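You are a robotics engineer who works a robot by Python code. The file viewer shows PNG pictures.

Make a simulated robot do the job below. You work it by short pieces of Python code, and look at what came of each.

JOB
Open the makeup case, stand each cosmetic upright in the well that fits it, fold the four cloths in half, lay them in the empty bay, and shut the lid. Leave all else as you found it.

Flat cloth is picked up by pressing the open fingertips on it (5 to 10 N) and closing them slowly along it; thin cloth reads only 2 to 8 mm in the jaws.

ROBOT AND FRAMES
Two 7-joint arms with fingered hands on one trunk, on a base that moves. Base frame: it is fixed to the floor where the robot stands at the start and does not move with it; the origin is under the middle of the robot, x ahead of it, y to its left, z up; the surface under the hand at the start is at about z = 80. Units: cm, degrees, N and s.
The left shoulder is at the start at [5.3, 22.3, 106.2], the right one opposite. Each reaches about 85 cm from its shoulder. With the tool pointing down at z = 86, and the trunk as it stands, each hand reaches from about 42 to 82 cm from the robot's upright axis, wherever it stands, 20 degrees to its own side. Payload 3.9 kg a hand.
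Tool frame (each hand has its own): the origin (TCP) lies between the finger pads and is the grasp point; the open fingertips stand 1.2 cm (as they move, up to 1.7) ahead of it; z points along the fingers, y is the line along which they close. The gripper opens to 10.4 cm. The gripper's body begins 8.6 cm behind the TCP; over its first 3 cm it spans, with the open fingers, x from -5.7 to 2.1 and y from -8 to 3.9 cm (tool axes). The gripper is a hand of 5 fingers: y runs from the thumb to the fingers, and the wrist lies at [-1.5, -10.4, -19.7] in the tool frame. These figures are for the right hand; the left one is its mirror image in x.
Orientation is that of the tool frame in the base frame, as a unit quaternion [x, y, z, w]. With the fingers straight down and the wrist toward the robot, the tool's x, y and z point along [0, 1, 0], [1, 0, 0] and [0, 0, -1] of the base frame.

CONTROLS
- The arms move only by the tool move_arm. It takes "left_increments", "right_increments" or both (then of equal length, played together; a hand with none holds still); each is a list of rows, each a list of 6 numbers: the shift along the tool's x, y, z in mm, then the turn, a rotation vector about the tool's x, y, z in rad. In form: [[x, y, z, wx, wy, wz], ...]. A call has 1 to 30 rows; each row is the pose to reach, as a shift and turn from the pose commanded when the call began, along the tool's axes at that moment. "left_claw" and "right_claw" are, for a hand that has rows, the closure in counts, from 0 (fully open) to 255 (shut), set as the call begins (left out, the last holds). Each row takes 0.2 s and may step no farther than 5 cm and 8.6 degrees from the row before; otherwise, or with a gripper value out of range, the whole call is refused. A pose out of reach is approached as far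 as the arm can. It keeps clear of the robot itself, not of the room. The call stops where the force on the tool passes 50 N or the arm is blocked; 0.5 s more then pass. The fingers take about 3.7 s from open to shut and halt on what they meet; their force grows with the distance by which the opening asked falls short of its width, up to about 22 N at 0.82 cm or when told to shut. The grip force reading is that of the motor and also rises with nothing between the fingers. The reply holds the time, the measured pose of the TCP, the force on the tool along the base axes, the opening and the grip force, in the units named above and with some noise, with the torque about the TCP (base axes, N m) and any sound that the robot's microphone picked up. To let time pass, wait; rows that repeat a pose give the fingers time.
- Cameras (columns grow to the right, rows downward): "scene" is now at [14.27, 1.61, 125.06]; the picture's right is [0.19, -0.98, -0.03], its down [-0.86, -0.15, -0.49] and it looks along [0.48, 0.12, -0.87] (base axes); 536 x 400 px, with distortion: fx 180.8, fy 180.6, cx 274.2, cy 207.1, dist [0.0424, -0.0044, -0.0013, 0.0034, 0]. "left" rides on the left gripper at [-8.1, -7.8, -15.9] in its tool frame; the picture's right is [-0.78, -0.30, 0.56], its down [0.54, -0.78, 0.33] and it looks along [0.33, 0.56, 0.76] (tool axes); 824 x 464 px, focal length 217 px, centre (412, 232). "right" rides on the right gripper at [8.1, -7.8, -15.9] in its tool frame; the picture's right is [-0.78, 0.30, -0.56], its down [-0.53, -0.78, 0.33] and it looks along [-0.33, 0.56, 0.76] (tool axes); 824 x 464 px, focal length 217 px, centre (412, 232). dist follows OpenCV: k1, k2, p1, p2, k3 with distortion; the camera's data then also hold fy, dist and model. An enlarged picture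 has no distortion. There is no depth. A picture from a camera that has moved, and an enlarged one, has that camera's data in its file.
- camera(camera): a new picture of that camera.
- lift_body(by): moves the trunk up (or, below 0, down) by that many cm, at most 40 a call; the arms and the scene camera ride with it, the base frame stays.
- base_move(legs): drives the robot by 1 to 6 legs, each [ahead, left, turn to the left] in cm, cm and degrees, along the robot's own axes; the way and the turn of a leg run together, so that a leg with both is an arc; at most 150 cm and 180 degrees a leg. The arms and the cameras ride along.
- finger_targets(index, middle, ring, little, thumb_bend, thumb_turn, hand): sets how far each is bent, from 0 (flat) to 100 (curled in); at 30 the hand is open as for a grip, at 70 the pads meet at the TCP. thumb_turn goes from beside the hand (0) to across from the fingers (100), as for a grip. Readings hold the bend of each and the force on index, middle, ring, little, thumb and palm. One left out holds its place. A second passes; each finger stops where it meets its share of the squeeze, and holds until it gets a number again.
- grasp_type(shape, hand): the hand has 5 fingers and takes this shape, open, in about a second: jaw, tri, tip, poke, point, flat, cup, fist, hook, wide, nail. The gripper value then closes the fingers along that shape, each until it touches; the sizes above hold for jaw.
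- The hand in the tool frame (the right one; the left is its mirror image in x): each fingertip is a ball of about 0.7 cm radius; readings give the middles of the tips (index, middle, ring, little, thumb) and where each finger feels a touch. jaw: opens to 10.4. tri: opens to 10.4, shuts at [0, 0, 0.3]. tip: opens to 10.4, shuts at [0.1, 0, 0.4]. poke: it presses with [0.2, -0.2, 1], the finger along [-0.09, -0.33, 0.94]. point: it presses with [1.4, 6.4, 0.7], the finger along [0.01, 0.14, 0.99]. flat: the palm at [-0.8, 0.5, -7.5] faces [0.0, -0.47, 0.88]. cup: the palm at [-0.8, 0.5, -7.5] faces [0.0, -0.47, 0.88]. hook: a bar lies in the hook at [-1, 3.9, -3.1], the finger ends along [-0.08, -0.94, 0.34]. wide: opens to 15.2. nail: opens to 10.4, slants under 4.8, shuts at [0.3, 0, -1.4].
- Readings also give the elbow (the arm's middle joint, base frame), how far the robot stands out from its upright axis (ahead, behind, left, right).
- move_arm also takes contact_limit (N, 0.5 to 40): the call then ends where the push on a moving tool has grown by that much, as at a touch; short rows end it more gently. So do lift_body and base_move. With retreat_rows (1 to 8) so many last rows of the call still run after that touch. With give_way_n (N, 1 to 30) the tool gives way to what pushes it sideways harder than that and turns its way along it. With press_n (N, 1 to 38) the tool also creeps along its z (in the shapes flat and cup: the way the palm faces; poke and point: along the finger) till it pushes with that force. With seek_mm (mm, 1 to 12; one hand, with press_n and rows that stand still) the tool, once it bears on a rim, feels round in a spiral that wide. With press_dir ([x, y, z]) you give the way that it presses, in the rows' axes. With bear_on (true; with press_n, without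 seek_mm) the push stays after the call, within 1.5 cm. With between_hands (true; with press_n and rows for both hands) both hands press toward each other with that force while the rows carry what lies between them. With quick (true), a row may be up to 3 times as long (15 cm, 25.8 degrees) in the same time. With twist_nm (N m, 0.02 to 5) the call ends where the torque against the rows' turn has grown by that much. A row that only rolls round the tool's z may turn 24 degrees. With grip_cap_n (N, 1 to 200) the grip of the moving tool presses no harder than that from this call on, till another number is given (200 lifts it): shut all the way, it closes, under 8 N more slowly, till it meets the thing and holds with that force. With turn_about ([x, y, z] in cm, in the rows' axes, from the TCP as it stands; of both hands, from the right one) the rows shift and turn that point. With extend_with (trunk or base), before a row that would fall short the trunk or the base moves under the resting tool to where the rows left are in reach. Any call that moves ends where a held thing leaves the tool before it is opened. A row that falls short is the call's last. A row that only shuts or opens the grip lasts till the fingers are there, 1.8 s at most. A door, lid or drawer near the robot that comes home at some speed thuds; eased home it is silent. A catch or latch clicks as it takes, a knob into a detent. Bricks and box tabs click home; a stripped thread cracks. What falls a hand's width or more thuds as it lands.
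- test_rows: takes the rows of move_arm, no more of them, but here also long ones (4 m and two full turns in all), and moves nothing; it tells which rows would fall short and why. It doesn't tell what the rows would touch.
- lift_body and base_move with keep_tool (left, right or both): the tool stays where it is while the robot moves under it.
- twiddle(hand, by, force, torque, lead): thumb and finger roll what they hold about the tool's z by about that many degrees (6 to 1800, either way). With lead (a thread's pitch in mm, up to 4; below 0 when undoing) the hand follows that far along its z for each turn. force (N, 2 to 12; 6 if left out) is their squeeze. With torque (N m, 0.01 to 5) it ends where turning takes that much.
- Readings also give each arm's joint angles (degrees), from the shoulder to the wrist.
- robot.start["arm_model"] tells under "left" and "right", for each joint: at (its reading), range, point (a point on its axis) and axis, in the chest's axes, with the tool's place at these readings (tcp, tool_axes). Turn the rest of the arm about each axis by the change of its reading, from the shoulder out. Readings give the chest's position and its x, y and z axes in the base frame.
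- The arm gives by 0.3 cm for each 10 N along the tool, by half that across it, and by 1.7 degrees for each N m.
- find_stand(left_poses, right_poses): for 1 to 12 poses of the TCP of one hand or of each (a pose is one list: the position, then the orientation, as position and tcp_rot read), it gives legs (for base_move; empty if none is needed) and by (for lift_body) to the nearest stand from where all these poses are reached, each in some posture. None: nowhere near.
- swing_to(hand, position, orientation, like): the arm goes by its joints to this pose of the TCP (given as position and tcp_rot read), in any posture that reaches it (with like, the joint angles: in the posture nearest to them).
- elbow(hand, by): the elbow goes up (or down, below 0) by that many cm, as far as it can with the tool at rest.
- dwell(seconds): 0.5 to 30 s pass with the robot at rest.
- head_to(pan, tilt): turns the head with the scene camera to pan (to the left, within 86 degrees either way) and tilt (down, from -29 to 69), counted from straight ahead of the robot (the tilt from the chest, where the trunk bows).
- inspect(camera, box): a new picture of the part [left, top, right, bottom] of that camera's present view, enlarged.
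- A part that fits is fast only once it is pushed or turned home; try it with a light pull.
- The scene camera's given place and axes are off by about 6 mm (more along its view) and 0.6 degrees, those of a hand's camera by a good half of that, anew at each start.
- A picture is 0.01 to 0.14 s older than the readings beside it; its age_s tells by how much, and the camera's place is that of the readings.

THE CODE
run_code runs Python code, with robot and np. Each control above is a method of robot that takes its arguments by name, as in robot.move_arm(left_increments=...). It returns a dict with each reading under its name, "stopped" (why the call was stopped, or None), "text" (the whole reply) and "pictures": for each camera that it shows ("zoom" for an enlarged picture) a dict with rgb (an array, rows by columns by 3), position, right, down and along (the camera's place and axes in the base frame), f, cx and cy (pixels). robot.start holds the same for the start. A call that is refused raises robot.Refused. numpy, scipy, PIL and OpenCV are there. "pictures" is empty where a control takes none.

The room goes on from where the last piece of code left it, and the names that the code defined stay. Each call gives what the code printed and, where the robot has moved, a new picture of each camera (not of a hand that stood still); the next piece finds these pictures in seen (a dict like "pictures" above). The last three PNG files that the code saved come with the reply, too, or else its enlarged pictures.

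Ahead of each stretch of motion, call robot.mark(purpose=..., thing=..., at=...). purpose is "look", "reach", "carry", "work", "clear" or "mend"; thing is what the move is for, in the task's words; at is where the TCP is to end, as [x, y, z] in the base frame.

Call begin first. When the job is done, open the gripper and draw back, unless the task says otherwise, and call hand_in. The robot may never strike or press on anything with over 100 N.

Request:
begin()

```text
The code runs in /workdir/runs/start0.
time: 0.0
left_position: [52.03, 34.61, 108.18]
left_tcp_rot: [0.706, 0.708, -0.001, 0.0]
left_contact_force: [0.0, 0.0, 0.0]
left_moment: [0.0, 0.0, 0.0]
left_width: 10.37
left_grip_force: 0.0
left_shape: jaw
left_bend: [30.0, 30.0, 30.0, 30.0, 30.0, 97.0]
left_finger forces: [0.1, 0.0, 0.0, 0.0, 0.0, 0.0]
left_fingertips: [[-0.63, 5.77, 0.31], [1.13, 5.94, 0.43], [2.77, 5.95, 0.04], [4.32, 5.67, -1.95], [-0.01, -5.93, 0.15]]
left_joint angles: [104.2, 60.8, -55.3, 98.1, 76.1, -98.3, 31.8]
left_elbow: [22.6, 50.1, 109.0]
right_position: [42.75, -9.13, 107.72]
right_tcp_rot: [0.707, 0.707, -0.001, 0.0]
right_contact_force: [0.0, 0.0, 0.0]
right_moment: [0.0, 0.0, 0.0]
right_width: 10.37
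right_grip_force: 0.0
right_shape: jaw
right_bend: [30.0, 30.0, 30.0, 30.0, 30.0, 97.0]
right_finger forces: [0.1, 0.1, 0.1, 0.1, 0.0, 0.0]
right_fingertips: [[0.59, 5.73, 0.35], [-1.06, 5.88, 0.44], [-2.8, 5.9, -0.02], [-4.26, 5.74, -1.93], [0.02, -5.86, 0.16]]
right_joint angles: [129.1, 36.1, -80.6, 117.6, 87.8, -97.3, 80.9]
right_elbow: [29.0, -40.0, 120.5]
trunk travel left (down, up): [-18.5, 20.6]
robot x, y, heading: [-0.09, 0.03, 0.1]
stands out: [60.0, 42.0, 58.0, 47.0]
chest position: [1.57, 0.11, 106.78]
chest axes: [[0.9882, -0.0001, -0.153], [0.0, 1.0, -0.001], [0.153, 0.001, 0.9882]]
head pan, tilt: [10.9, 51.8]
at 0 s; pictures: scene, right, left
```

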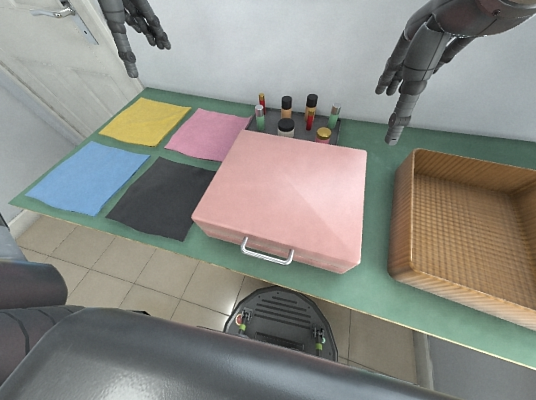

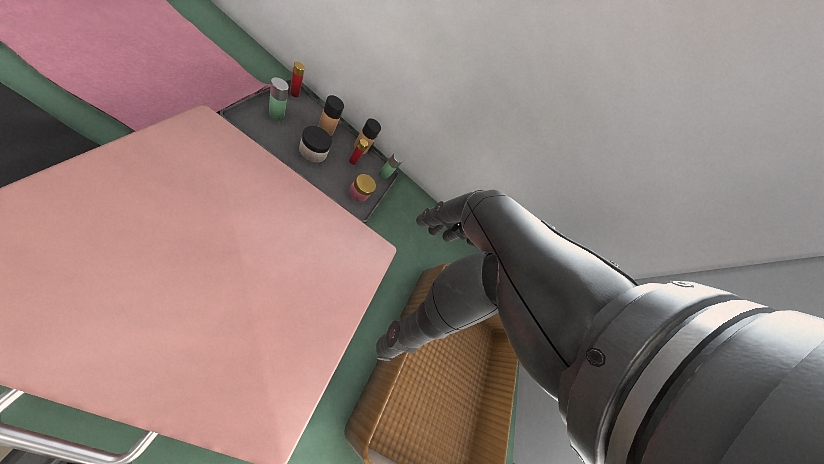

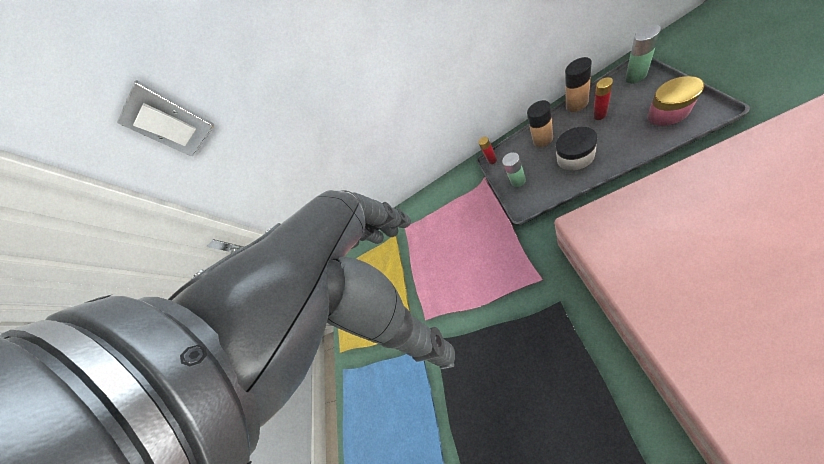

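```python
import numpy as np, cv2, json
from PIL import Image
print(robot.start.keys())
print({k:(v if k!='rgb' else v.shape) for k,v in robot.start['pictures']['scene'].items()})
print({k:(v if k!='rgb' else v.shape) for k,v in robot.start['pictures']['left'].items()})
print(robot.start['arm_model'])
z=robot.inspect(camera='scene',box=[170,80,390,290])
print(z['text'])
print({k:(v if k!='rgb' else v.shape) for k,v in z['pictures']['zoom'].items()})
z2=robot.inspect(camera='scene',box=[240,80,360,170])
z3=robot.inspect(camera='scene',box=[0,70,270,270])
```

```text
dict_keys(['stopped', 'text', 'time', 'left_position', 'left_tcp_rot', 'left_contact_force', 'left_moment', 'left_width', 'left_grip_force', 'left_shape', 'left_bend', 'left_finger forces', 'left_fingertips', 'left_joint angles', 'left_elbow', 'right_position', 'right_tcp_rot', 'right_contact_force', 'right_moment', 'right_width', 'right_grip_force', 'right_shape', 'right_bend', 'right_finger forces', 'right_fingertips', 'right_joint angles', 'right_elbow', 'trunk travel left (down, up)', 'robot x, y, heading', 'stands out', 'chest position', 'chest axes', 'head pan, tilt', 'pictures', 'arm_model'])
{'position': array([ 14.27,   1.61, 125.06]), 'right': array([ 0.1872, -0.9819, -0.028 ]), 'down': array([-0.8569, -0.1493, -0.4934]), 'along': array([ 0.4803,  0.1164, -0.8693]), 'f': 180.8, 'cx': 274.2, 'cy': 207.1, 'fy': 180.6, 'dist': array([ 0.0424, -0.0044, -0.0013,  0.0034,  0.    ]), 'model': 'radial', 'age_s': 0.018, 'rgb': (400, 536, 3)}
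{'position': array([ 44.23,  26.48, 124.01]), 'right': array([-0.2968, -0.7765, -0.5558]), 'down': array([-0.7778,  0.5343, -0.3311]), 'along': array([ 0.554 ,  0.3341, -0.7625]), 'f': 217.4, 'cx': 412.0, 'cy': 232.0, 'age_s': 0.02, 'rgb': (464, 824, 3)}
{'left': {'at': [104.16, 60.84, -55.34, 98.13, 76.14, -98.29, 31.78], 'range': [[-66.0, 170.0], [-23.0, 147.0], [-147.0, 147.0], [2.0, 144.0], [-164.0, 164.0], [-115.0, 115.0], [-172.0, 172.0]], 'point': [[3.82, 15.25, 0.06], [3.82, 22.2, 0.06], [8.46, 30.78, 1.25], [20.4, 50.0, 5.48], [26.17, 46.58, 12.73], [36.12, 35.87, 27.19], [40.06, 35.88, 23.36]], 'axis': [[0.0002, -1.0, -0.001], [-0.2462, -0.001, 0.9692], [-0.4721, -0.8732, -0.1208], [0.6839, -0.2763, -0.6752], [-0.4839, 0.5208, -0.7033], [-0.3663, -0.8504, -0.3777], [-0.7167, -0.001, 0.6974]], 'slides': [False, False, False, False, False, False, False], 'tcp': [49.46, 34.39, 9.29], 'tool_axes': [[-0.0012, 1.0, 0.0003], [0.9883, 0.0011, 0.1527], [0.1527, 0.0004, -0.9883]]}, 'right': {'at': [129.12, 36.14, -80.64, 117.57, 87.76, -97.32, 80.86], 'range': [[-66.0, 170.0], [-23.0, 147.0], [-147.0, 147.0], [2.0, 144.0], [-164.0, 164.0], [-115.0, 115.0], [-172.0, 172.0]], 'point': [[3.82, -15.46, 0.03], [3.82, -22.41, 0.02], [9.97, -28.21, 5.03], [25.02, -40.15, 17.72], [26.63, -30.98, 21.04], [27.02, -10.85, 25.2], [30.96, -10.85, 21.37]], 'axis': [[0.0002, -1.0, -0.001], [0.6322, 0.0009, -0.7748], [0.6258, -0.5901, 0.51], [-0.6981, -0.1322, 0.7037], [0.0187, 0.9791, 0.2025], [0.6879, -0.1596, 0.708], [0.7172, 0.0003, -0.6968]], 'slides': [False, False, False, False, False, False, False], 'tcp': [40.37, -9.34, 7.32], 'tool_axes': [[0.0003, 1.0, 0.0007], [0.9882, -0.0004, 0.1534], [0.1534, 0.0007, -0.9882]]}}
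1.91 times; it has an f, cx and cy of its own
{'position': array([ 14.27,   1.61, 125.06]), 'right': array([ 0.1872, -0.9819, -0.028 ]), 'down': array([-0.8569, -0.1493, -0.4934]), 'along': array([ 0.4803,  0.1164, -0.8693]), 'f': 345.8, 'cx': 258.5, 'cy': 238.0, 'age_s': 0.018, 'rgb': (396, 536, 3)}
at 0 s; pictures: 002_zoom.png, 003_zoom.png, 004_zoom.png
```

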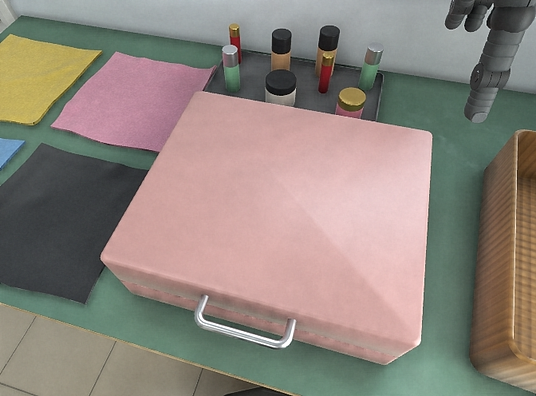

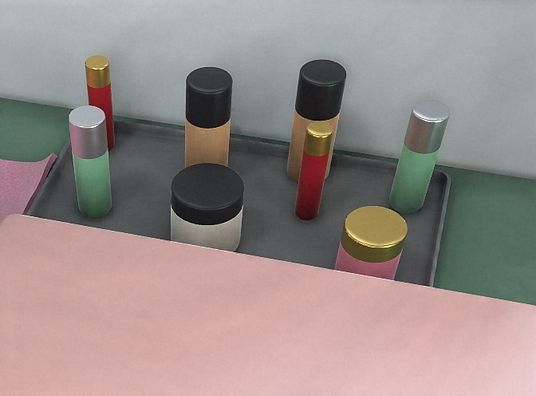

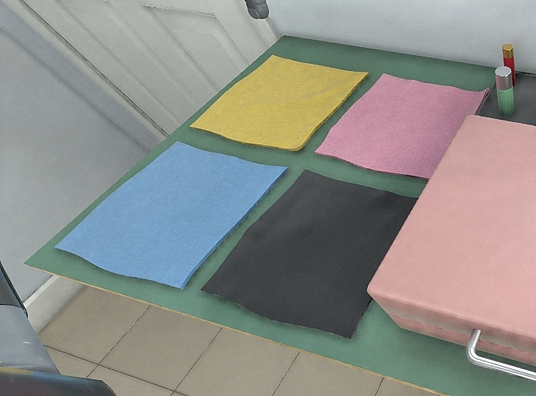

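```python
from scipy.spatial.transform import Rotation as Rot
def ray(p,u,v):
    x=(u-p['cx'])/p['f']; y=(v-p['cy'])/p.get('fy',p['f'])
    if 'dist' in p and p['dist'] is not None:
        K=np.array([[p['f'],0,p['cx']],[0,p.get('fy',p['f']),p['cy']],[0,0,1]])
        x,y=cv2.undistortPoints(np.array([[[u,v]]],float),K,np.array(p['dist'],float))[0,0]
    d=x*np.array(p['right'])+y*np.array(p['down'])+np.array(p['along'])
    return np.array(p['position'],float),d/np.linalg.norm(d)
def onz(p,u,v,z):
    o,d=ray(p,u,v); return o+d*(z-o[2])/d[2]
def tri(obs):
    A=np.zeros((3,3));b=np.zeros(3);rs=[]
    for p,u,v in obs:
        o,d=ray(p,u,v);M=np.eye(3)-np.outer(d,d);A+=M;b+=M@o;rs.append((o,M))
    X=np.linalg.solve(A,b)
    return X,[round(float(np.linalg.norm(M@(X-o))),2) for o,M in rs]
def proj(p,X):
    X=np.atleast_2d(np.array(X,float))-np.array(p['position'])
    x=X@np.array(p['right']);y=X@np.array(p['down']);z=X@np.array(p['along'])
    x=x/z;y=y/z
    if 'dist' in p and p['dist'] is not None:
        k1,k2,p1,p2,k3=p['dist'];r2=x*x+y*y;g=1+k1*r2+k2*r2**2+k3*r2**3
        x,y=x*g+2*p1*x*y+p2*(r2+2*x*x),y*g+p1*(r2+2*y*y)+2*p2*x*y
    return np.stack([x*p['f']+p['cx'],y*p.get('fy',p['f'])+p['cy']],1)
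def zoom(cam,box):
    return robot.inspect(camera=cam,box=[int(b) for b in box])['pictures']['zoom']
def save(p,name,s=1):
    im=p['rgb'] if isinstance(p,dict) else p
    im=np.ascontiguousarray(im).astype(np.uint8)
    if s!=1: im=cv2.resize(im,None,fx=s,fy=s,interpolation=cv2.INTER_CUBIC)
    Image.fromarray(im).save(name)
np.set_printoptions(precision=2,suppress=True,linewidth=160)
S0=robot.start['pictures']
Zcase=z['pictures']['zoom'];Ztray=z2['pictures']['zoom'];Zcl=z3['pictures']['zoom']
ZL=zoom('left',[460,10,770,240]);ZR=zoom('right',[200,40,430,240]);ZH=zoom('scene',[225,220,315,285])
```

```text
at 0 s; pictures: 005_zoom.png, 006_zoom.png, 007_zoom.png
```

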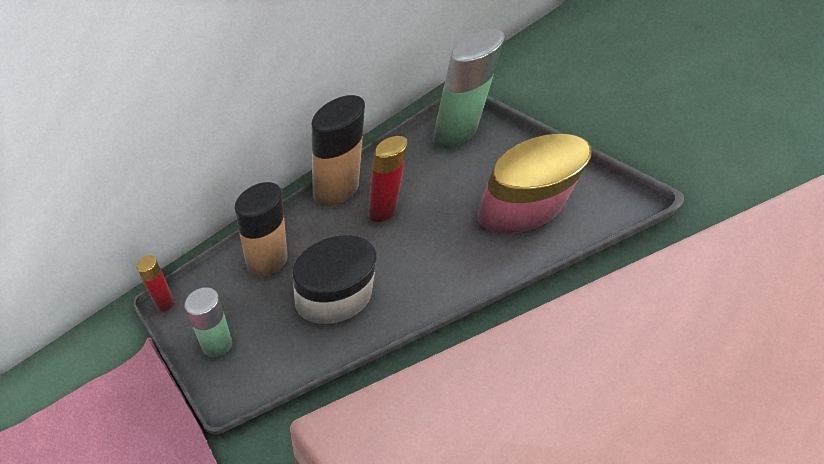

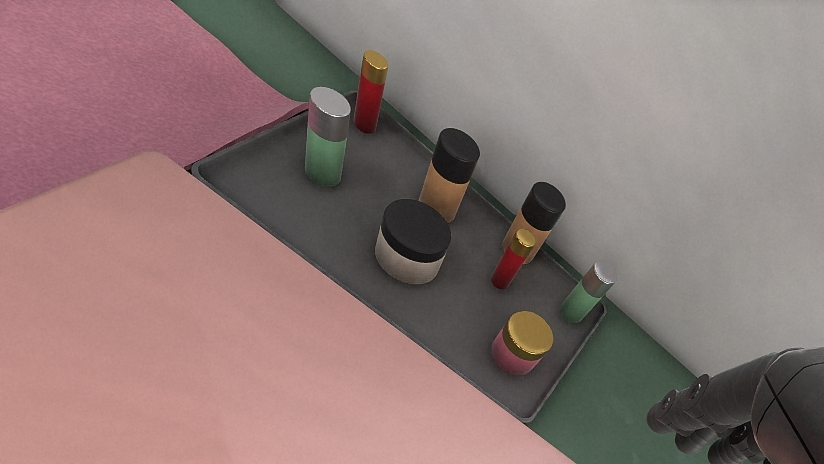

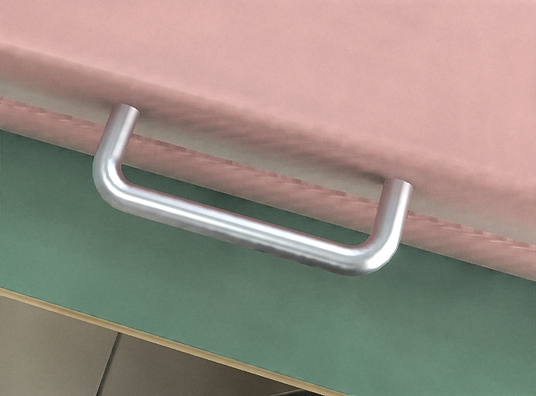

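```python
tops={'lipA':[(Ztray,97,61),(ZL,147,263),(ZR,375,59)],
'grnA':[(Ztray,87,117),(ZL,202,300),(ZR,329,100)],
'fndA':[(Ztray,209,80),(ZL,259,197),(ZR,458,144)],
'jarW':[(Ztray,207,185),(ZL,335,261),(ZR,416,223)],
'fndB':[(Ztray,323,73),(ZL,338,113),(ZR,547,196)],
'lipB':[(Ztray,319,129),(ZL,391,146),(ZR,525,238)],
'grnB':[(Ztray,431,111),(ZL,478,44),(ZR,603,272)],
'jarP':[(Ztray,375,226),(ZL,543,160),(ZR,530,331)]}
for k,o in tops.items(): print(k,*tri(o), tri(o[1:])[0])
print('case BL',tri([(Zcase,195,92),(ZL,292,424),(ZR,155,151)]))
print('case BR',tri([(Zcase,433,132),(S0['right'],397,248)]))
print('tray FR',tri([(ZL,684,201),(ZR,529,423)]))
print('tray FL',tri([(ZL,213,434),(ZR,191,169)]))
print('tray BR',tri([(Ztray,450,173),(ZR,607,308)]))
print('tray BL',tri([(ZL,134,299)  ,(ZR,360,88)]))
print('pink cloth FR',tri([(Zcl,489,89),(ZL,151,339),(ZR,310,103)]))
print('pink NL',tri([(Zcl,315,152),(S0['left'],425,320)]))
print('black FL',tri([(Zcl,305,169),(S0['left'],443,341)]))
print('handle right root',tri([(ZH,398,182),(S0['right'],157,433)]))
print('handle left root',tri([(ZH,127,106),(S0['right'],17,391)]))
for n,(u,v) in {'FL':(101,257),'FR':(421,342),'BL':(195,92),'BR':(433,132)}.items():
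    print(n,[onz(Zcase,u,v,zz) for zz in (88,89,90)])
print('bottom FR',onz(Zcase,386,364,80),'bottom FL',onz(Zcase,131,291,80))
print('table edge',onz(Zcase,0,303,80),onz(Zcase,270,389,80),onz(Zcl,24,263,80),onz(Zcl,283,35,80),onz(Zcl,480,63,80))
```

```text
lipA [78.98 19.92 88.28] [0.21, 0.04, 0.17] [78.79 20.   88.47]
grnA [70.67 18.73 88.93] [0.22, 0.02, 0.2] [70.48 18.8  89.21]
fndA [75.61 10.31 89.63] [0.25, 0.17, 0.23] [75.35 10.42 90.01]
jarW [68.01  9.15 86.32] [0.25, 0.11, 0.25] [67.79  9.27 86.77]
fndB [78.03  1.99 89.5 ] [0.31, 0.16, 0.29] [77.67  2.22 89.99]
lipB [72.86  1.52 88.28] [0.19, 0.13, 0.15] [72.69  1.62 88.59]
grnB [75.33 -6.3  88.94] [0.3, 0.25, 0.27] [75.   -6.   89.44]
jarP [65.8  -3.46 86.  ] [0.25, 0.11, 0.25] [65.63 -3.29 86.45]
case BL (array([56.24, 20.28, 90.98]), [0.02, 0.11, 0.12])
case BR (array([ 54.27, -14.2 ,  90.06]), [0.11, 0.11])
tray FR (array([59.92, -7.93, 81.95]), [0.19, 0.19])
tray FL (array([62.58, 24.09, 81.8 ]), [0.27, 0.27])
tray BR (array([ 81.43, -10.09,  79.76]), [0.15, 0.15])
tray BL (array([81.71, 22.35, 82.13]), [0.07, 0.07])
pink cloth FR (array([75.88, 23.42, 81.83]), [0.2, 0.2, 0.31])
pink NL (array([54.48, 49.13, 81.69]), [0.32, 0.32])
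black FL (array([49.02, 46.29, 83.63]), [0.14, 0.14])
handle right root (array([24.84,  0.84, 89.75]), [0.29, 0.29])
handle left root (array([25.7 , 10.47, 90.08]), [0.13, 0.13])
FL [array([28.86, 24.9 , 88.  ]), array([28.47, 24.28, 89.  ]), array([28.08, 23.65, 90.  ])]
FR [array([ 25.43, -12.41,  88.  ]), array([ 25.13, -12.03,  89.  ]), array([ 24.83, -11.65,  90.  ])]
BL [array([59.91, 21.94, 88.  ]), array([58.68, 21.39, 89.  ]), array([57.45, 20.84, 90.  ])]
BR [array([ 56.66, -15.26,  88.  ]), array([ 55.51, -14.81,  89.  ]), array([ 54.37, -14.35,  90.  ])]
bottom FR [ 24.35 -11.15  80.  ] bottom FL [27.77 23.57 80.  ]
table edge [22.85 40.98 80.  ] [18.93  2.38 80.  ] [27.06 83.58 80.  ] [90.81 76.87 80.  ] [86.58 28.2  80.  ]
at 0 s; pictures: none, as the robot has not moved
```

```python
T0={k:tri(o[1:])[0] for k,o in tops.items()}
ZI={}
for cam in ('scene','left','right'):
    tiles=[]
    for k,X in T0.items():
        p=S0[cam]
        pts=proj(p,[X,[X[0],X[1],80.5]])
        c=pts.mean(0)
        H,W=p['rgb'].shape[:2]
        w,h=W/6,H/6
        b=[c[0]-w/2,c[1]-h/2,c[0]+w/2,c[1]+h/2]
        if b[1]<0: b[3]-=b[1];b[1]=0
        ZI[cam,k]=zoom(cam,b)
print({k:(v['f'],v['rgb'].shape) for k,v in ZI.items()})
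def montage(ps,name,cols=4,crop=None):
    ims=[]
    for p in ps:
        im=p['rgb'] if isinstance(p,dict) else p
        ims.append(im)
    h=max(i.shape[0] for i in ims);w=max(i.shape[1] for i in ims)
    rows=(len(ims)+cols-1)//cols
    M=np.zeros((rows*h,cols*w,3),np.uint8)
    for i,im in enumerate(ims): M[(i//cols)*h:(i//cols)*h+im.shape[0],(i%cols)*w:(i%cols)*w+im.shape[1]]=im
    save(M,name)
montage([ZI['scene',k]['rgb'][:,118:418] for k in T0],'m_s.png')
montage([ZI['left',k]['rgb'][:,252:572] for k in T0],'m_l.png')
montage([ZI['right',k]['rgb'][:,252:572] for k in T0],'m_r.png')
```

```text
{('scene', 'lipA'): (1086.1, (396, 536, 3)), ('scene', 'grnA'): (1095.9, (396, 536, 3)), ('scene', 'fndA'): (1087.1, (396, 536, 3)), ('scene', 'jarW'): (1096.9, (396, 536, 3)), ('scene', 'fndB'): (1093.9, (396, 536, 3)), ('scene', 'lipB'): (1091.9, (396, 536, 3)), ('scene', 'grnB'): (1105.5, (396, 536, 3)), ('scene', 'jarP'): (1082.8, (396, 536, 3)), ('left', 'lipA'): (1293.4, (464, 824, 3)), ('left', 'grnA'): (1307.7, (464, 824, 3)), ('left', 'fndA'): (1307.7, (464, 824, 3)), ('left', 'jarW'): (1293.4, (464, 824, 3)), ('left', 'fndB'): (1307.7, (464, 824, 3)), ('left', 'lipB'): (1307.7, (464, 824, 3)), ('left', 'grnB'): (1307.7, (464, 824, 3)), ('left', 'jarP'): (1307.7, (464, 824, 3)), ('right', 'lipA'): (1307.7, (464, 824, 3)), ('right', 'grnA'): (1307.7, (464, 824, 3)), ('right', 'fndA'): (1293.4, (464, 824, 3)), ('right', 'jarW'): (1293.4, (464, 824, 3)), ('right', 'fndB'): (1293.4, (464, 824, 3)), ('right', 'lipB'): (1298.2, (464, 824, 3)), ('right', 'grnB'): (1307.7, (464, 824, 3)), ('right', 'jarP'): (1298.2, (464, 824, 3))}
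at 0 s; pictures: m_s.png, m_l.png, m_r.png
```

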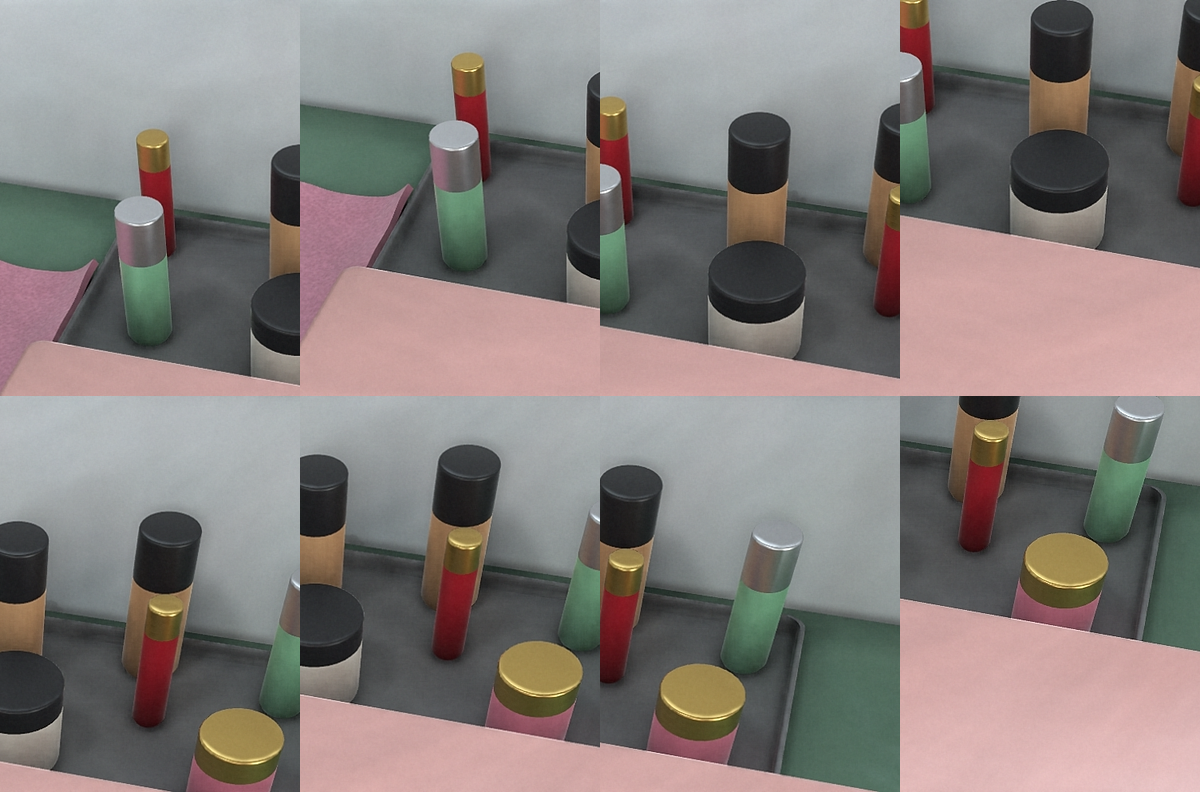

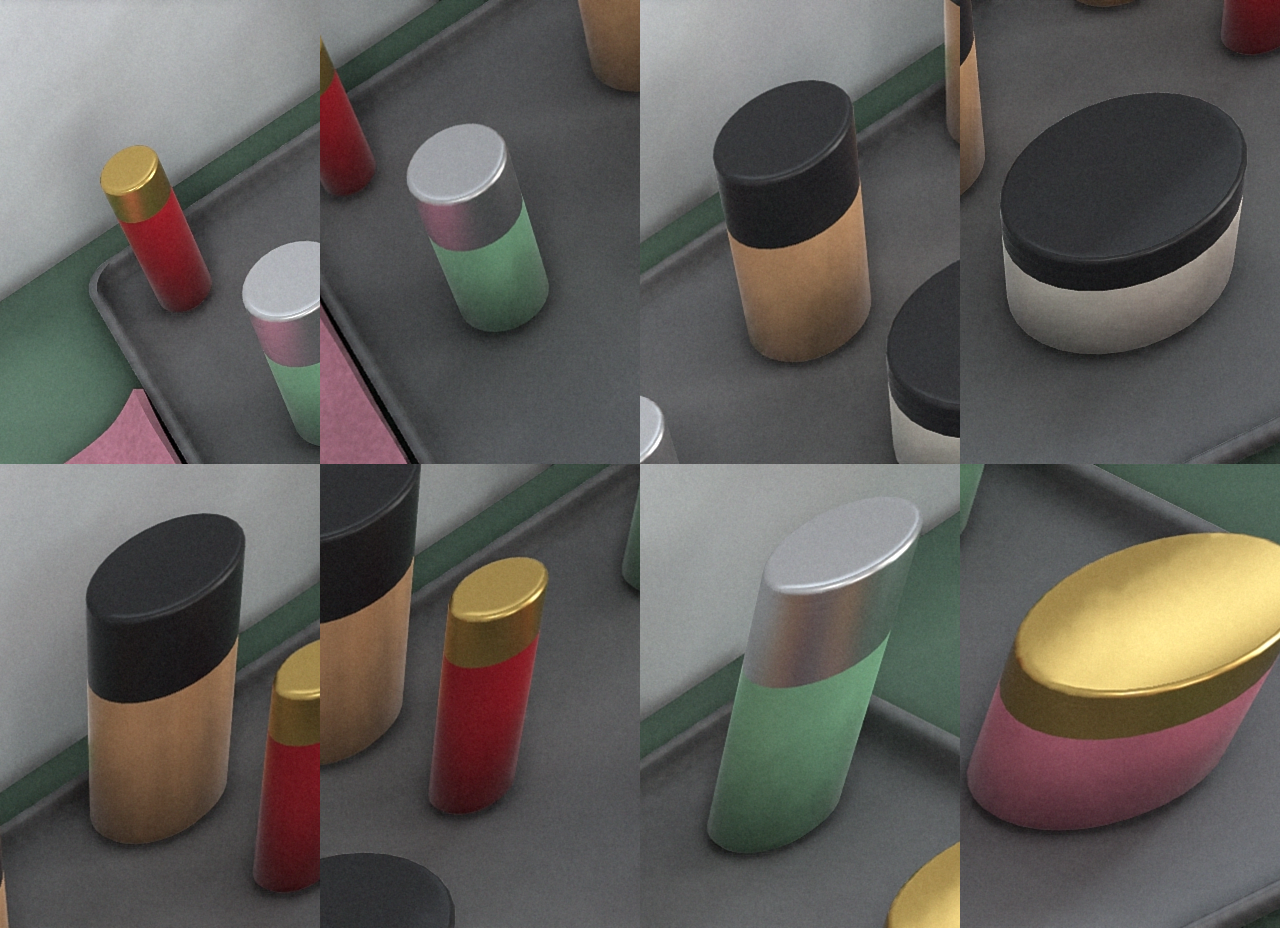

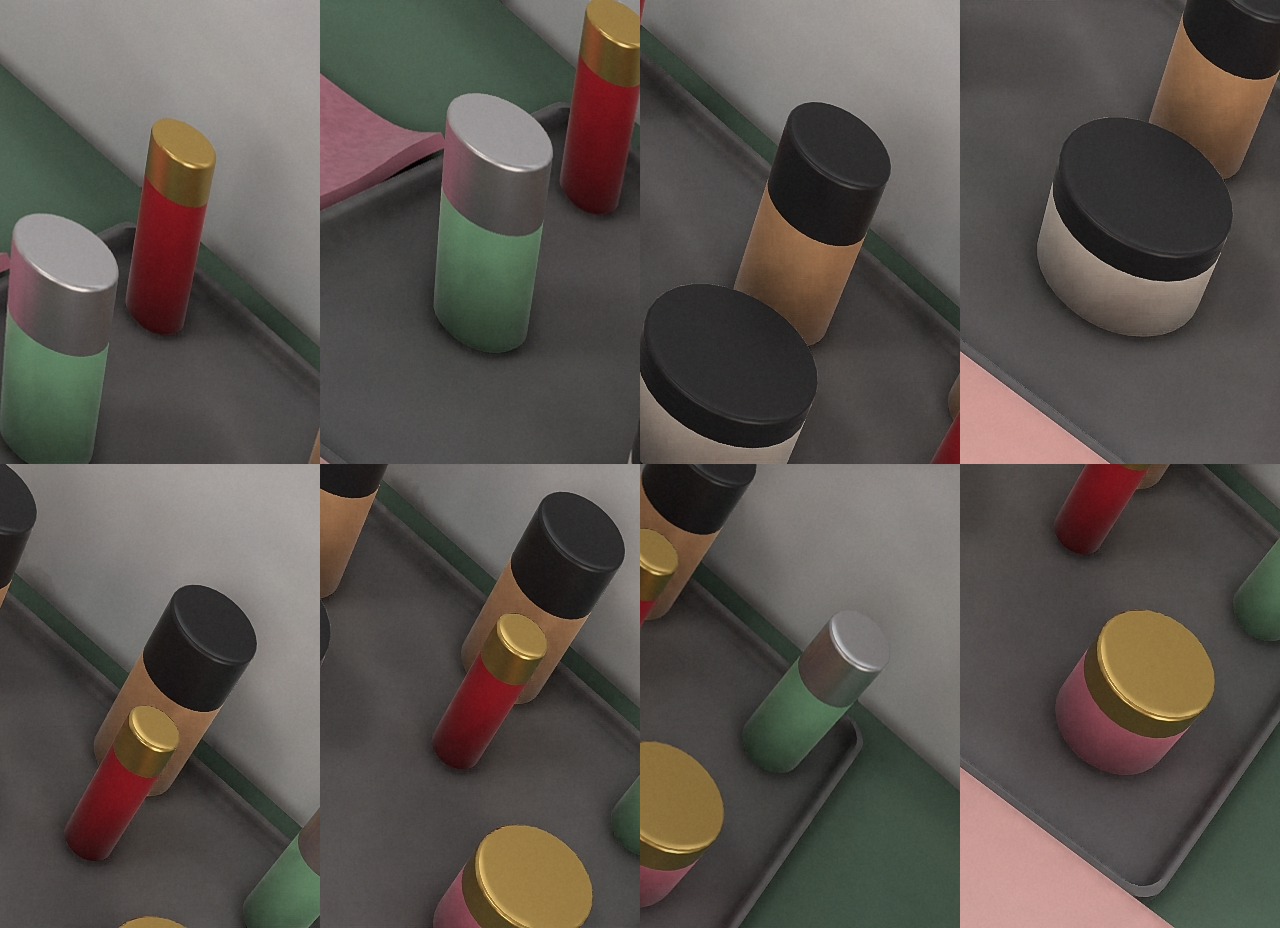

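```python
from scipy.optimize import least_squares
names=list(T0)
def mp(cam,i,u,v):
    w,h,off=(300,396,118) if cam=='scene' else (320,464,252)
    return (u-(i%4)*w+off, v-(i//4)*h)
topc={'scene':[(152,138),(454,135),(759,129),(1059,160),(170,527),(464,537),(778,534),(1066,559)],
'left':[(130,169),(457,163),(783,131),(1124,177),(166,566),(499,589),(843,545),(1157,612)],
'right':[(183,144),(500,131),(839,146),(1145,187),(215,625),(521,636),(859,641),(1156,665)]}
# points on the bottom arc (left and right cameras)
bot={'left':[[(160,302),(180,311),(211,290)],[(462,312),(497,331),(548,296)],[(750,342),(795,362),(869,312)],[(1010,312),(1095,354),(1230,275)],[(92,822),(135,843),(224,790)],[(431,797),(462,813),(512,786)],[(709,835),(748,853),(836,805)],[(970,790),(1060,830),(1212,764)]],
'right':[[(127,308),(163,335),(184,324)],[(435,315),(494,352),(526,337)],[(812,345),(827,335)],[(1038,262),(1140,336),(1190,318)],[(95,752),(152,796)],[(433,748),(460,769),(477,761)],[(743,742),(777,772),(797,763)],[(1056,715),(1122,774),(1158,760)]],
'scene':[[(172,253)],[(443,259),(466,270),(486,262)],[],[],[(124,668)],[(434,649),(447,659),(461,653)],[(722,657),(742,672),(765,661)],[]]}
# points on the top outline (far side)
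topo={'left':[[(101,178),(138,145),(159,157)],[(407,174),(470,123),(507,150)],[(713,158),(812,80),(853,110)],[(1001,205),(1155,92),(1247,155)],[(87,600),(205,513),(245,540)],[(452,598),(520,557),(548,575)],[(765,570),(890,496),(922,516)],[(1030,610),(1215,532)]],
'right':[[(151,132),(168,118),(216,156)],[(447,112),(472,93),(553,152)],[(788,120),(816,102),(891,166)],[(1060,157),(1118,117),(1232,210)],[(173,605),(194,585),(257,642)],[(497,628),(515,613),(546,641)],[(830,628),(848,610),(889,651)],[(1099,646),(1141,610),(1214,678)]],
'scene':[[(136,138),(152,129),(169,138)],[(429,135),(454,121),(479,135)],[(728,129),(759,112),(790,129)],[(1010,160),(1059,129),(1109,162)],[(139,527),(170,511),(201,528)],[(447,536),(464,527),(482,538)],[(753,532),(778,519),(803,535)],[(1025,557),(1066,532),(1108,561)]]}
def corr(p,d):
    q=dict(p);R=Rot.from_rotvec(np.radians(d[3:6])).as_matrix()
    A=np.array([p['right'],p['down'],p['along']]).T
    q['position']=np.array(p['position'])+A@d[:3]
    B=A@R
    q['right'],q['down'],q['along']=B.T
    return q
cams=['scene','left','right']
def res(x):
    r=[];D=x[:18].reshape(3,6);zb=x[18];P=x[19:].reshape(8,4)
    for ci,cam in enumerate(cams):
        for i,k in enumerate(names):
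            p=corr(ZI[cam,k],D[ci]);X=P[i]
            r+=list((proj(p,X[:3])[0]-mp(cam,i,*topc[cam][i]))/3)
            for u,v in bot[cam][i]:
                q=onz(p,*mp(cam,i,u,v),zb+0.1);r.append((np.linalg.norm(q[:2]-X[:2])-X[3])/0.06)
            for u,v in topo[cam][i]:
                q=onz(p,*mp(cam,i,u,v),X[2]-0.1);r.append((np.linalg.norm(q[:2]-X[:2])-X[3])/0.06)
    r+=list(D[0]/np.array([.35,.35,.6,.35,.35,.35]))+list(D[1]/np.array([.2,.2,.3,.2,.2,.2]))+list(D[2]/np.array([.2,.2,.3,.2,.2,.2]))
    return np.array(r)
x0=np.r_[np.zeros(18),80.5,np.array([list(T0[k])+[1.5] for k in names]).ravel()]
s=least_squares(res,x0,loss='soft_l1')
print(s.cost,s.x[:18].reshape(3,6),s.x[18])
ITEM={k:s.x[19:].reshape(8,4)[i] for i,k in enumerate(names)}
for k,v in ITEM.items(): print(k,v[:3],'dia %.2f h %.2f'%(2*v[3],v[2]-s.x[18]))
CAL={c:s.x[:18].reshape(3,6)[i] for i,c in enumerate(cams)}
```

```text
21.924755318355544 [[-0.15  0.06 -0.28  0.12  0.08 -0.5 ]
 [ 0.07 -0.09  0.17 -0.07  0.03 -0.  ]
 [-0.02 -0.   -0.19 -0.05 -0.16  0.06]] 81.49922297235965
lipA [78.65 20.06 88.65] dia 1.98 h 7.15
grnA [70.44 18.87 89.25] dia 2.76 h 7.75
fndA [75.53 10.52 89.83] dia 3.55 h 8.33
jarW [68.05  9.31 86.35] dia 5.47 h 4.85
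fndB [77.85  2.17 89.87] dia 3.49 h 8.37
lipB [72.62  1.75 88.72] dia 1.89 h 7.22
grnB [75.22 -6.09 89.32] dia 2.68 h 7.82
jarP [65.85 -3.3  86.19] dia 4.42 h 4.69
at 0 s; pictures: none, as the robot has not moved
```

```python
def czoom(cam,X,mag=6,base=None):
    p=(base or S0)[cam];c=proj(p,X)[0];H,W=p['rgb'].shape[:2];w,h=W/mag,H/mag
    l=min(max(c[0]-w/2,0),W-w);t=min(max(c[1]-h/2,0),H-h)
    return zoom(cam,[l,t,l+w,t+h])
A=[czoom('scene',X,6) for X in ([28,23,86],[25,-11.5,86],[56,20,90],[54,-14,90])]
montage(A,'a.png',2)
B=[czoom('left',[56,20,88],4),czoom('right',[54.3,-14.2,90],4),zoom('right',[0,350,206,464]),czoom('right',[56,20,90],4)]
montage(B,'b.png',2)
C=[zoom('scene',[380,135,536,335])]
montage(C,'c.png',1)
```

```text
at 0 s; pictures: a.png, b.png, c.png
```

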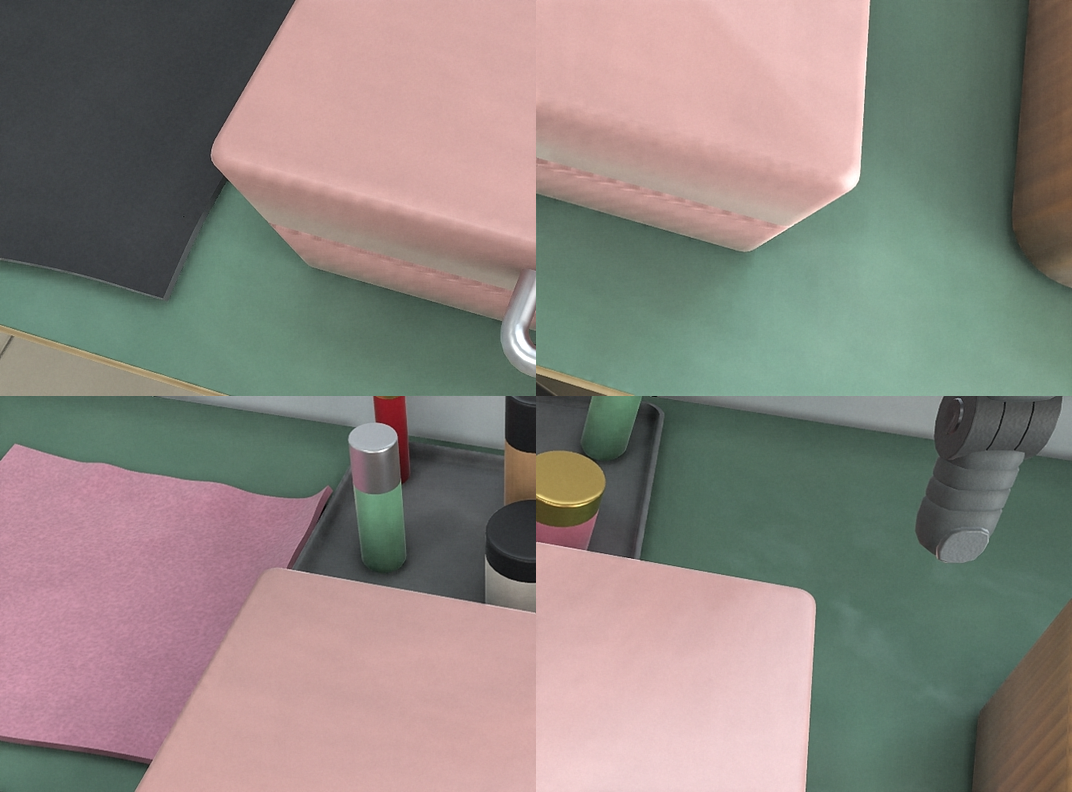

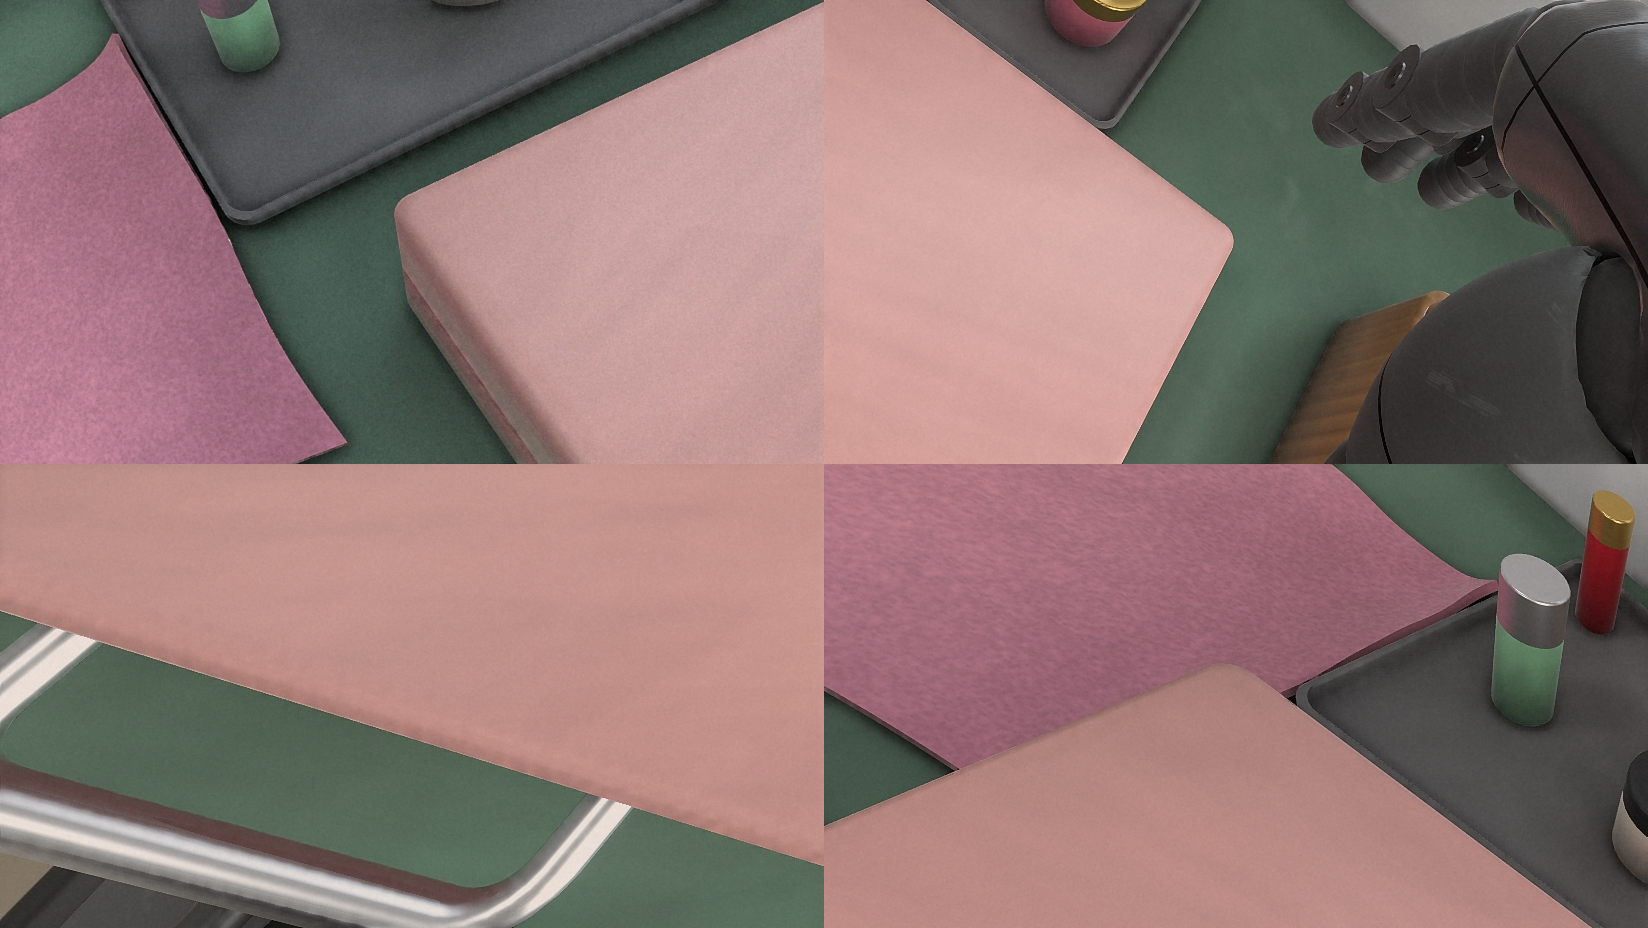

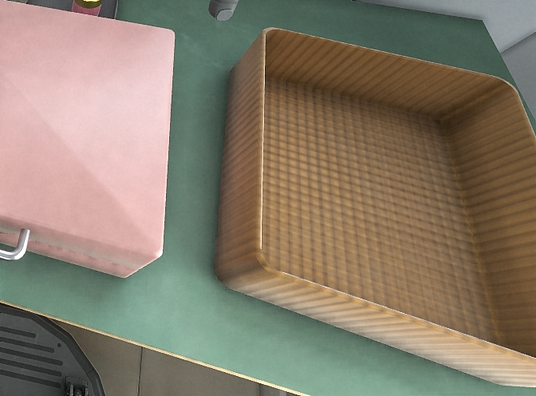

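```python
def cs(p): return corr(p,CAL['scene'])
def cl(p): return corr(p,CAL['left'])
def cr(p): return corr(p,CAL['right'])
print('BL',tri([(cs(A[2]),266,568-396),(cl(B[0]),396,203),(cr(B[3]),1224-824,661-464)]))
print('BR',tri([(cs(A[3]),814-536,595-396),(cr(B[1]),1234-824,238)]))
ZT=81.1
FLb=onz(cs(A[0]),311,266,ZT);FRb=onz(cs(A[1]),749-536,251,ZT)
print('bottom',FLb,FRb)
def zat(p,u,v,xy):
    o,d=ray(p,u,v);t=((np.array(xy[:2])-o[:2])@d[:2])/(d[:2]@d[:2]);return o+t*d
print('FL seam',zat(cs(A[0]),276,227,FLb),'top',zat(cs(A[0]),212,155,FLb))
print('FR seam',zat(cs(A[1]),787-536,228,FRb),'top',zat(cs(A[1]),859-536,180,FRb))
print('handle R corner',tri([(cs(ZH),376,256),(cr(B[2]),490,910-464)]))
for zz in (87,88,89,90):
    print(zz,'handle roots',onz(cs(ZH),127,106,zz),onz(cs(ZH),398,182,zz),'bar',onz(cs(ZH),130,200,zz),onz(cs(ZH),340,260,zz), 'R cam bar',onz(cr(B[2]),0,810-464,zz),onz(cr(B[2]),430,915-464,zz))
print('basket base FL',onz(cs(C[0]),219,280,ZT),'base BL',onz(cs(C[0]),232,70,ZT))
b=onz(cs(C[0]),219,280,ZT);print(zat(cs(C[0]),262,264,b))
print('basket top BL',tri([(cs(C[0]),266,30),(cr(B[1]),1437-824,292)]))
print([onz(cs(C[0]),u,v,93) for u,v in [(262,264),(266,30),(512,82)]])
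print('table',[onz(cs(C[0]),u,v,ZT) for u,v in [(0,302),(300,394),(482,20),(536,140)]],[onz(cs(Zcl),u,v,ZT) for u,v in [(24,263),(283,35),(480,63)]])
CL0={'yellow':[(272,55),(369,73),(299,151),(190,127)],'pink':[(384,73),(489,89),(430,178),(315,152)],'blue':[(177,141),(288,167),(184,289),(54,247)],'black':[(305,169),(419,198),(351,338),(201,289)]}
for k,v in CL0.items(): print(k,[onz(cs(Zcl),a,b,ZT+0.3)[:2] for a,b in v])
```

```text
BL (array([56.04, 20.41, 91.42]), [0.02, 0.08, 0.09])
BR (array([ 53.07, -13.51,  91.36]), [0.03, 0.03])
bottom [27.   22.74 81.1 ] [ 24.14 -10.93  81.1 ]
FL seam [27.05 22.71 85.42] top [27.13 22.66 91.81]
FR seam [ 24.15 -10.92  85.56] top [ 24.23 -10.86  92.26]
handle R corner (array([22.47,  1.59, 89.19]), [0.14, 0.14])
87 handle roots [26.65 11.46 87.  ] [25.69  1.08 87.  ] bar [23.24 10.4  87.  ] [22.59  2.65 87.  ] R cam bar [22.05 10.17 87.  ] [21.51  2.82 87.  ]
88 handle roots [26.32 11.21 88.  ] [25.39  1.1  88.  ] bar [23.   10.17 88.  ] [22.37  2.62 88.  ] R cam bar [22.4   9.87 88.  ] [21.87  2.72 88.  ]
89 handle roots [25.99 10.95 89.  ] [25.08  1.11 89.  ] bar [22.76  9.95 89.  ] [22.15  2.6  89.  ] R cam bar [22.75  9.57 89.  ] [22.23  2.62 89.  ]
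90 handle roots [25.66 10.7  90.  ] [24.78  1.13 90.  ] bar [22.52  9.72 90.  ] [21.92  2.58 90.  ] R cam bar [23.09  9.26 90.  ] [22.59  2.51 90.  ]
basket base FL [ 25.86 -21.23  81.1 ] base BL [ 57.97 -26.36  81.1 ]
[ 25.98 -21.17  89.05]
basket top BL (array([ 58.56, -26.91,  88.69]), [0.04, 0.04])
[array([ 24.68, -18.67,  93.  ]), array([ 53.29, -23.49,  93.  ]), array([ 49.57, -47.64,  93.  ])]
table [array([18.89,  2.56, 81.1 ]), array([ 16.33, -27.81,  81.1 ]), array([ 76.05, -67.28,  81.1 ]), array([ 52.34, -64.22,  81.1 ])] [array([26.09, 81.31, 81.1 ]), array([88.52, 75.6 , 81.1 ]), array([85.08, 28.12, 81.1 ])]
yellow [array([80.37, 73.27]), array([77.65, 49.56]), array([54.31, 52.33]), array([56.62, 75.84])]
pink [array([78.14, 46.48]), array([76.52, 23.9 ]), array([52.25, 27.54]), array([54.57, 49.41])]
blue [array([52.86, 75.72]), array([50.45, 52.23]), array([26.61, 54.43]), array([29.21, 78.71])]
black [array([50.53, 49.11]), array([47.89, 27.84]), array([24.39, 28.38]), array([27.05, 52.06])]
at 0 s; pictures: none, as the robot has not moved
```

```python
TH=np.radians(-5.0)
U=np.array([np.cos(TH),np.sin(TH),0]);V=np.array([-np.sin(TH),np.cos(TH),0]);Zv=np.array([0,0,1.])
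H0=np.array([54.6,3.45,0])
def W(u,v,z): return H0+u*U+v*V+z*Zv
def Cc(X):
    d=np.array(X,float)[:3]-H0 if len(X)>2 else np.r_[X,0]-H0
    return np.array([d@U,d@V,d[2]])
for k,v in ITEM.items(): print(k,Cc(v[:3]))
def RT(yaw,tilt=0,roll=0,hand='right'):
    # yaw: heading of tool y (base frame, deg); tilt: about tool y, >0 puts the index/camera side up; roll: about tool x, >0 lowers the wrist
    y=np.array([np.cos(np.radians(yaw)),np.sin(np.radians(yaw)),0]);z=np.array([0,0,-1.]);x=np.cross(y,z)
    R=np.array([x,y,z]).T
    sg=1 if hand=='right' else -1
    return R@Rot.from_rotvec([0,np.radians(sg*tilt),0]).as_matrix()@Rot.from_rotvec([-np.radians(roll),0,0]).as_matrix()
def Q(R): return [float(a) for a in Rot.from_matrix(R).as_quat()]
def pose(X,R): return [float(a) for a in X]+Q(R)
print(RT(0,45),RT(0,0,30))
for X in ([85,-20,88],[95,-20,88],[100,-20,88],[105,-20,88],[110,-20,88],[120,-20,88],[22.5,6,89]):
    r=robot.find_stand(right_poses=[pose(X,RT(0))]);print(X,r['text'])
r=robot.find_stand(right_poses=[pose(W(18,0,88),RT(30,45))]);print(r)
for zz in (10,20,30): print(onz(cs(S0['scene']),277,287,zz),onz(cs(S0['scene']),225,330,zz),onz(cs(S0['scene']),337,355,zz))
D=zoom('scene',[0,230,536,400]);D2=zoom('scene',[90,0,200,85]);D3=zoom('scene',[360,0,536,150])
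```

```text
lipA [22.51 18.65 88.65]
grnA [14.43 16.74 89.25]
fndA [20.24  8.87 89.83]
jarW [12.88  7.01 86.35]
fndB [23.28  0.75 89.87]
lipB [18.1  -0.12 88.72]
grnB [21.37 -7.7  89.32]
jarP [11.8  -5.75 86.19]
[[ 0.    1.    0.  ]
 [ 0.71  0.    0.71]
 [ 0.71  0.   -0.71]] [[ 0.    0.87  0.5 ]
 [ 1.    0.    0.  ]
 [ 0.    0.5  -0.87]]
[85, -20, 88] legs: [[7.5, 0.0, 0.0], [0.0, 0.0, 30.0]]
by: 0.0
[95, -20, 88] legs: [[7.5, -7.5, 0.0], [0.0, 0.0, 60.0]]
by: 10.0
[100, -20, 88] legs: None
by: None
[105, -20, 88] legs: None
by: None
[110, -20, 88] legs: None
by: None
[120, -20, 88] legs: None
by: None
[22.5, 6, 89] legs: []
by: 10.0
{'stopped': None, 'text': 'legs: [[7.5, 0.0, 0.0], [0.0, 0.0, 30.0]]\nby: 0.0', 'legs': [[7.5, 0.0, 0.0], [0.0, 0.0, 30.0]], 'by': 0.0, 'pictures': {}}
[25.69  5.08 10.  ] [ 0.35 28.16 10.  ] [  1.98 -29.01  10.  ]
[24.68  4.79 20.  ] [ 1.54 25.87 20.  ] [  3.03 -26.35  20.  ]
[23.67  4.49 30.  ] [ 2.73 23.57 30.  ] [  4.07 -23.68  30.  ]
at 0 s; pictures: scene, 049_zoom.png, 050_zoom.png, 051_zoom.png
```

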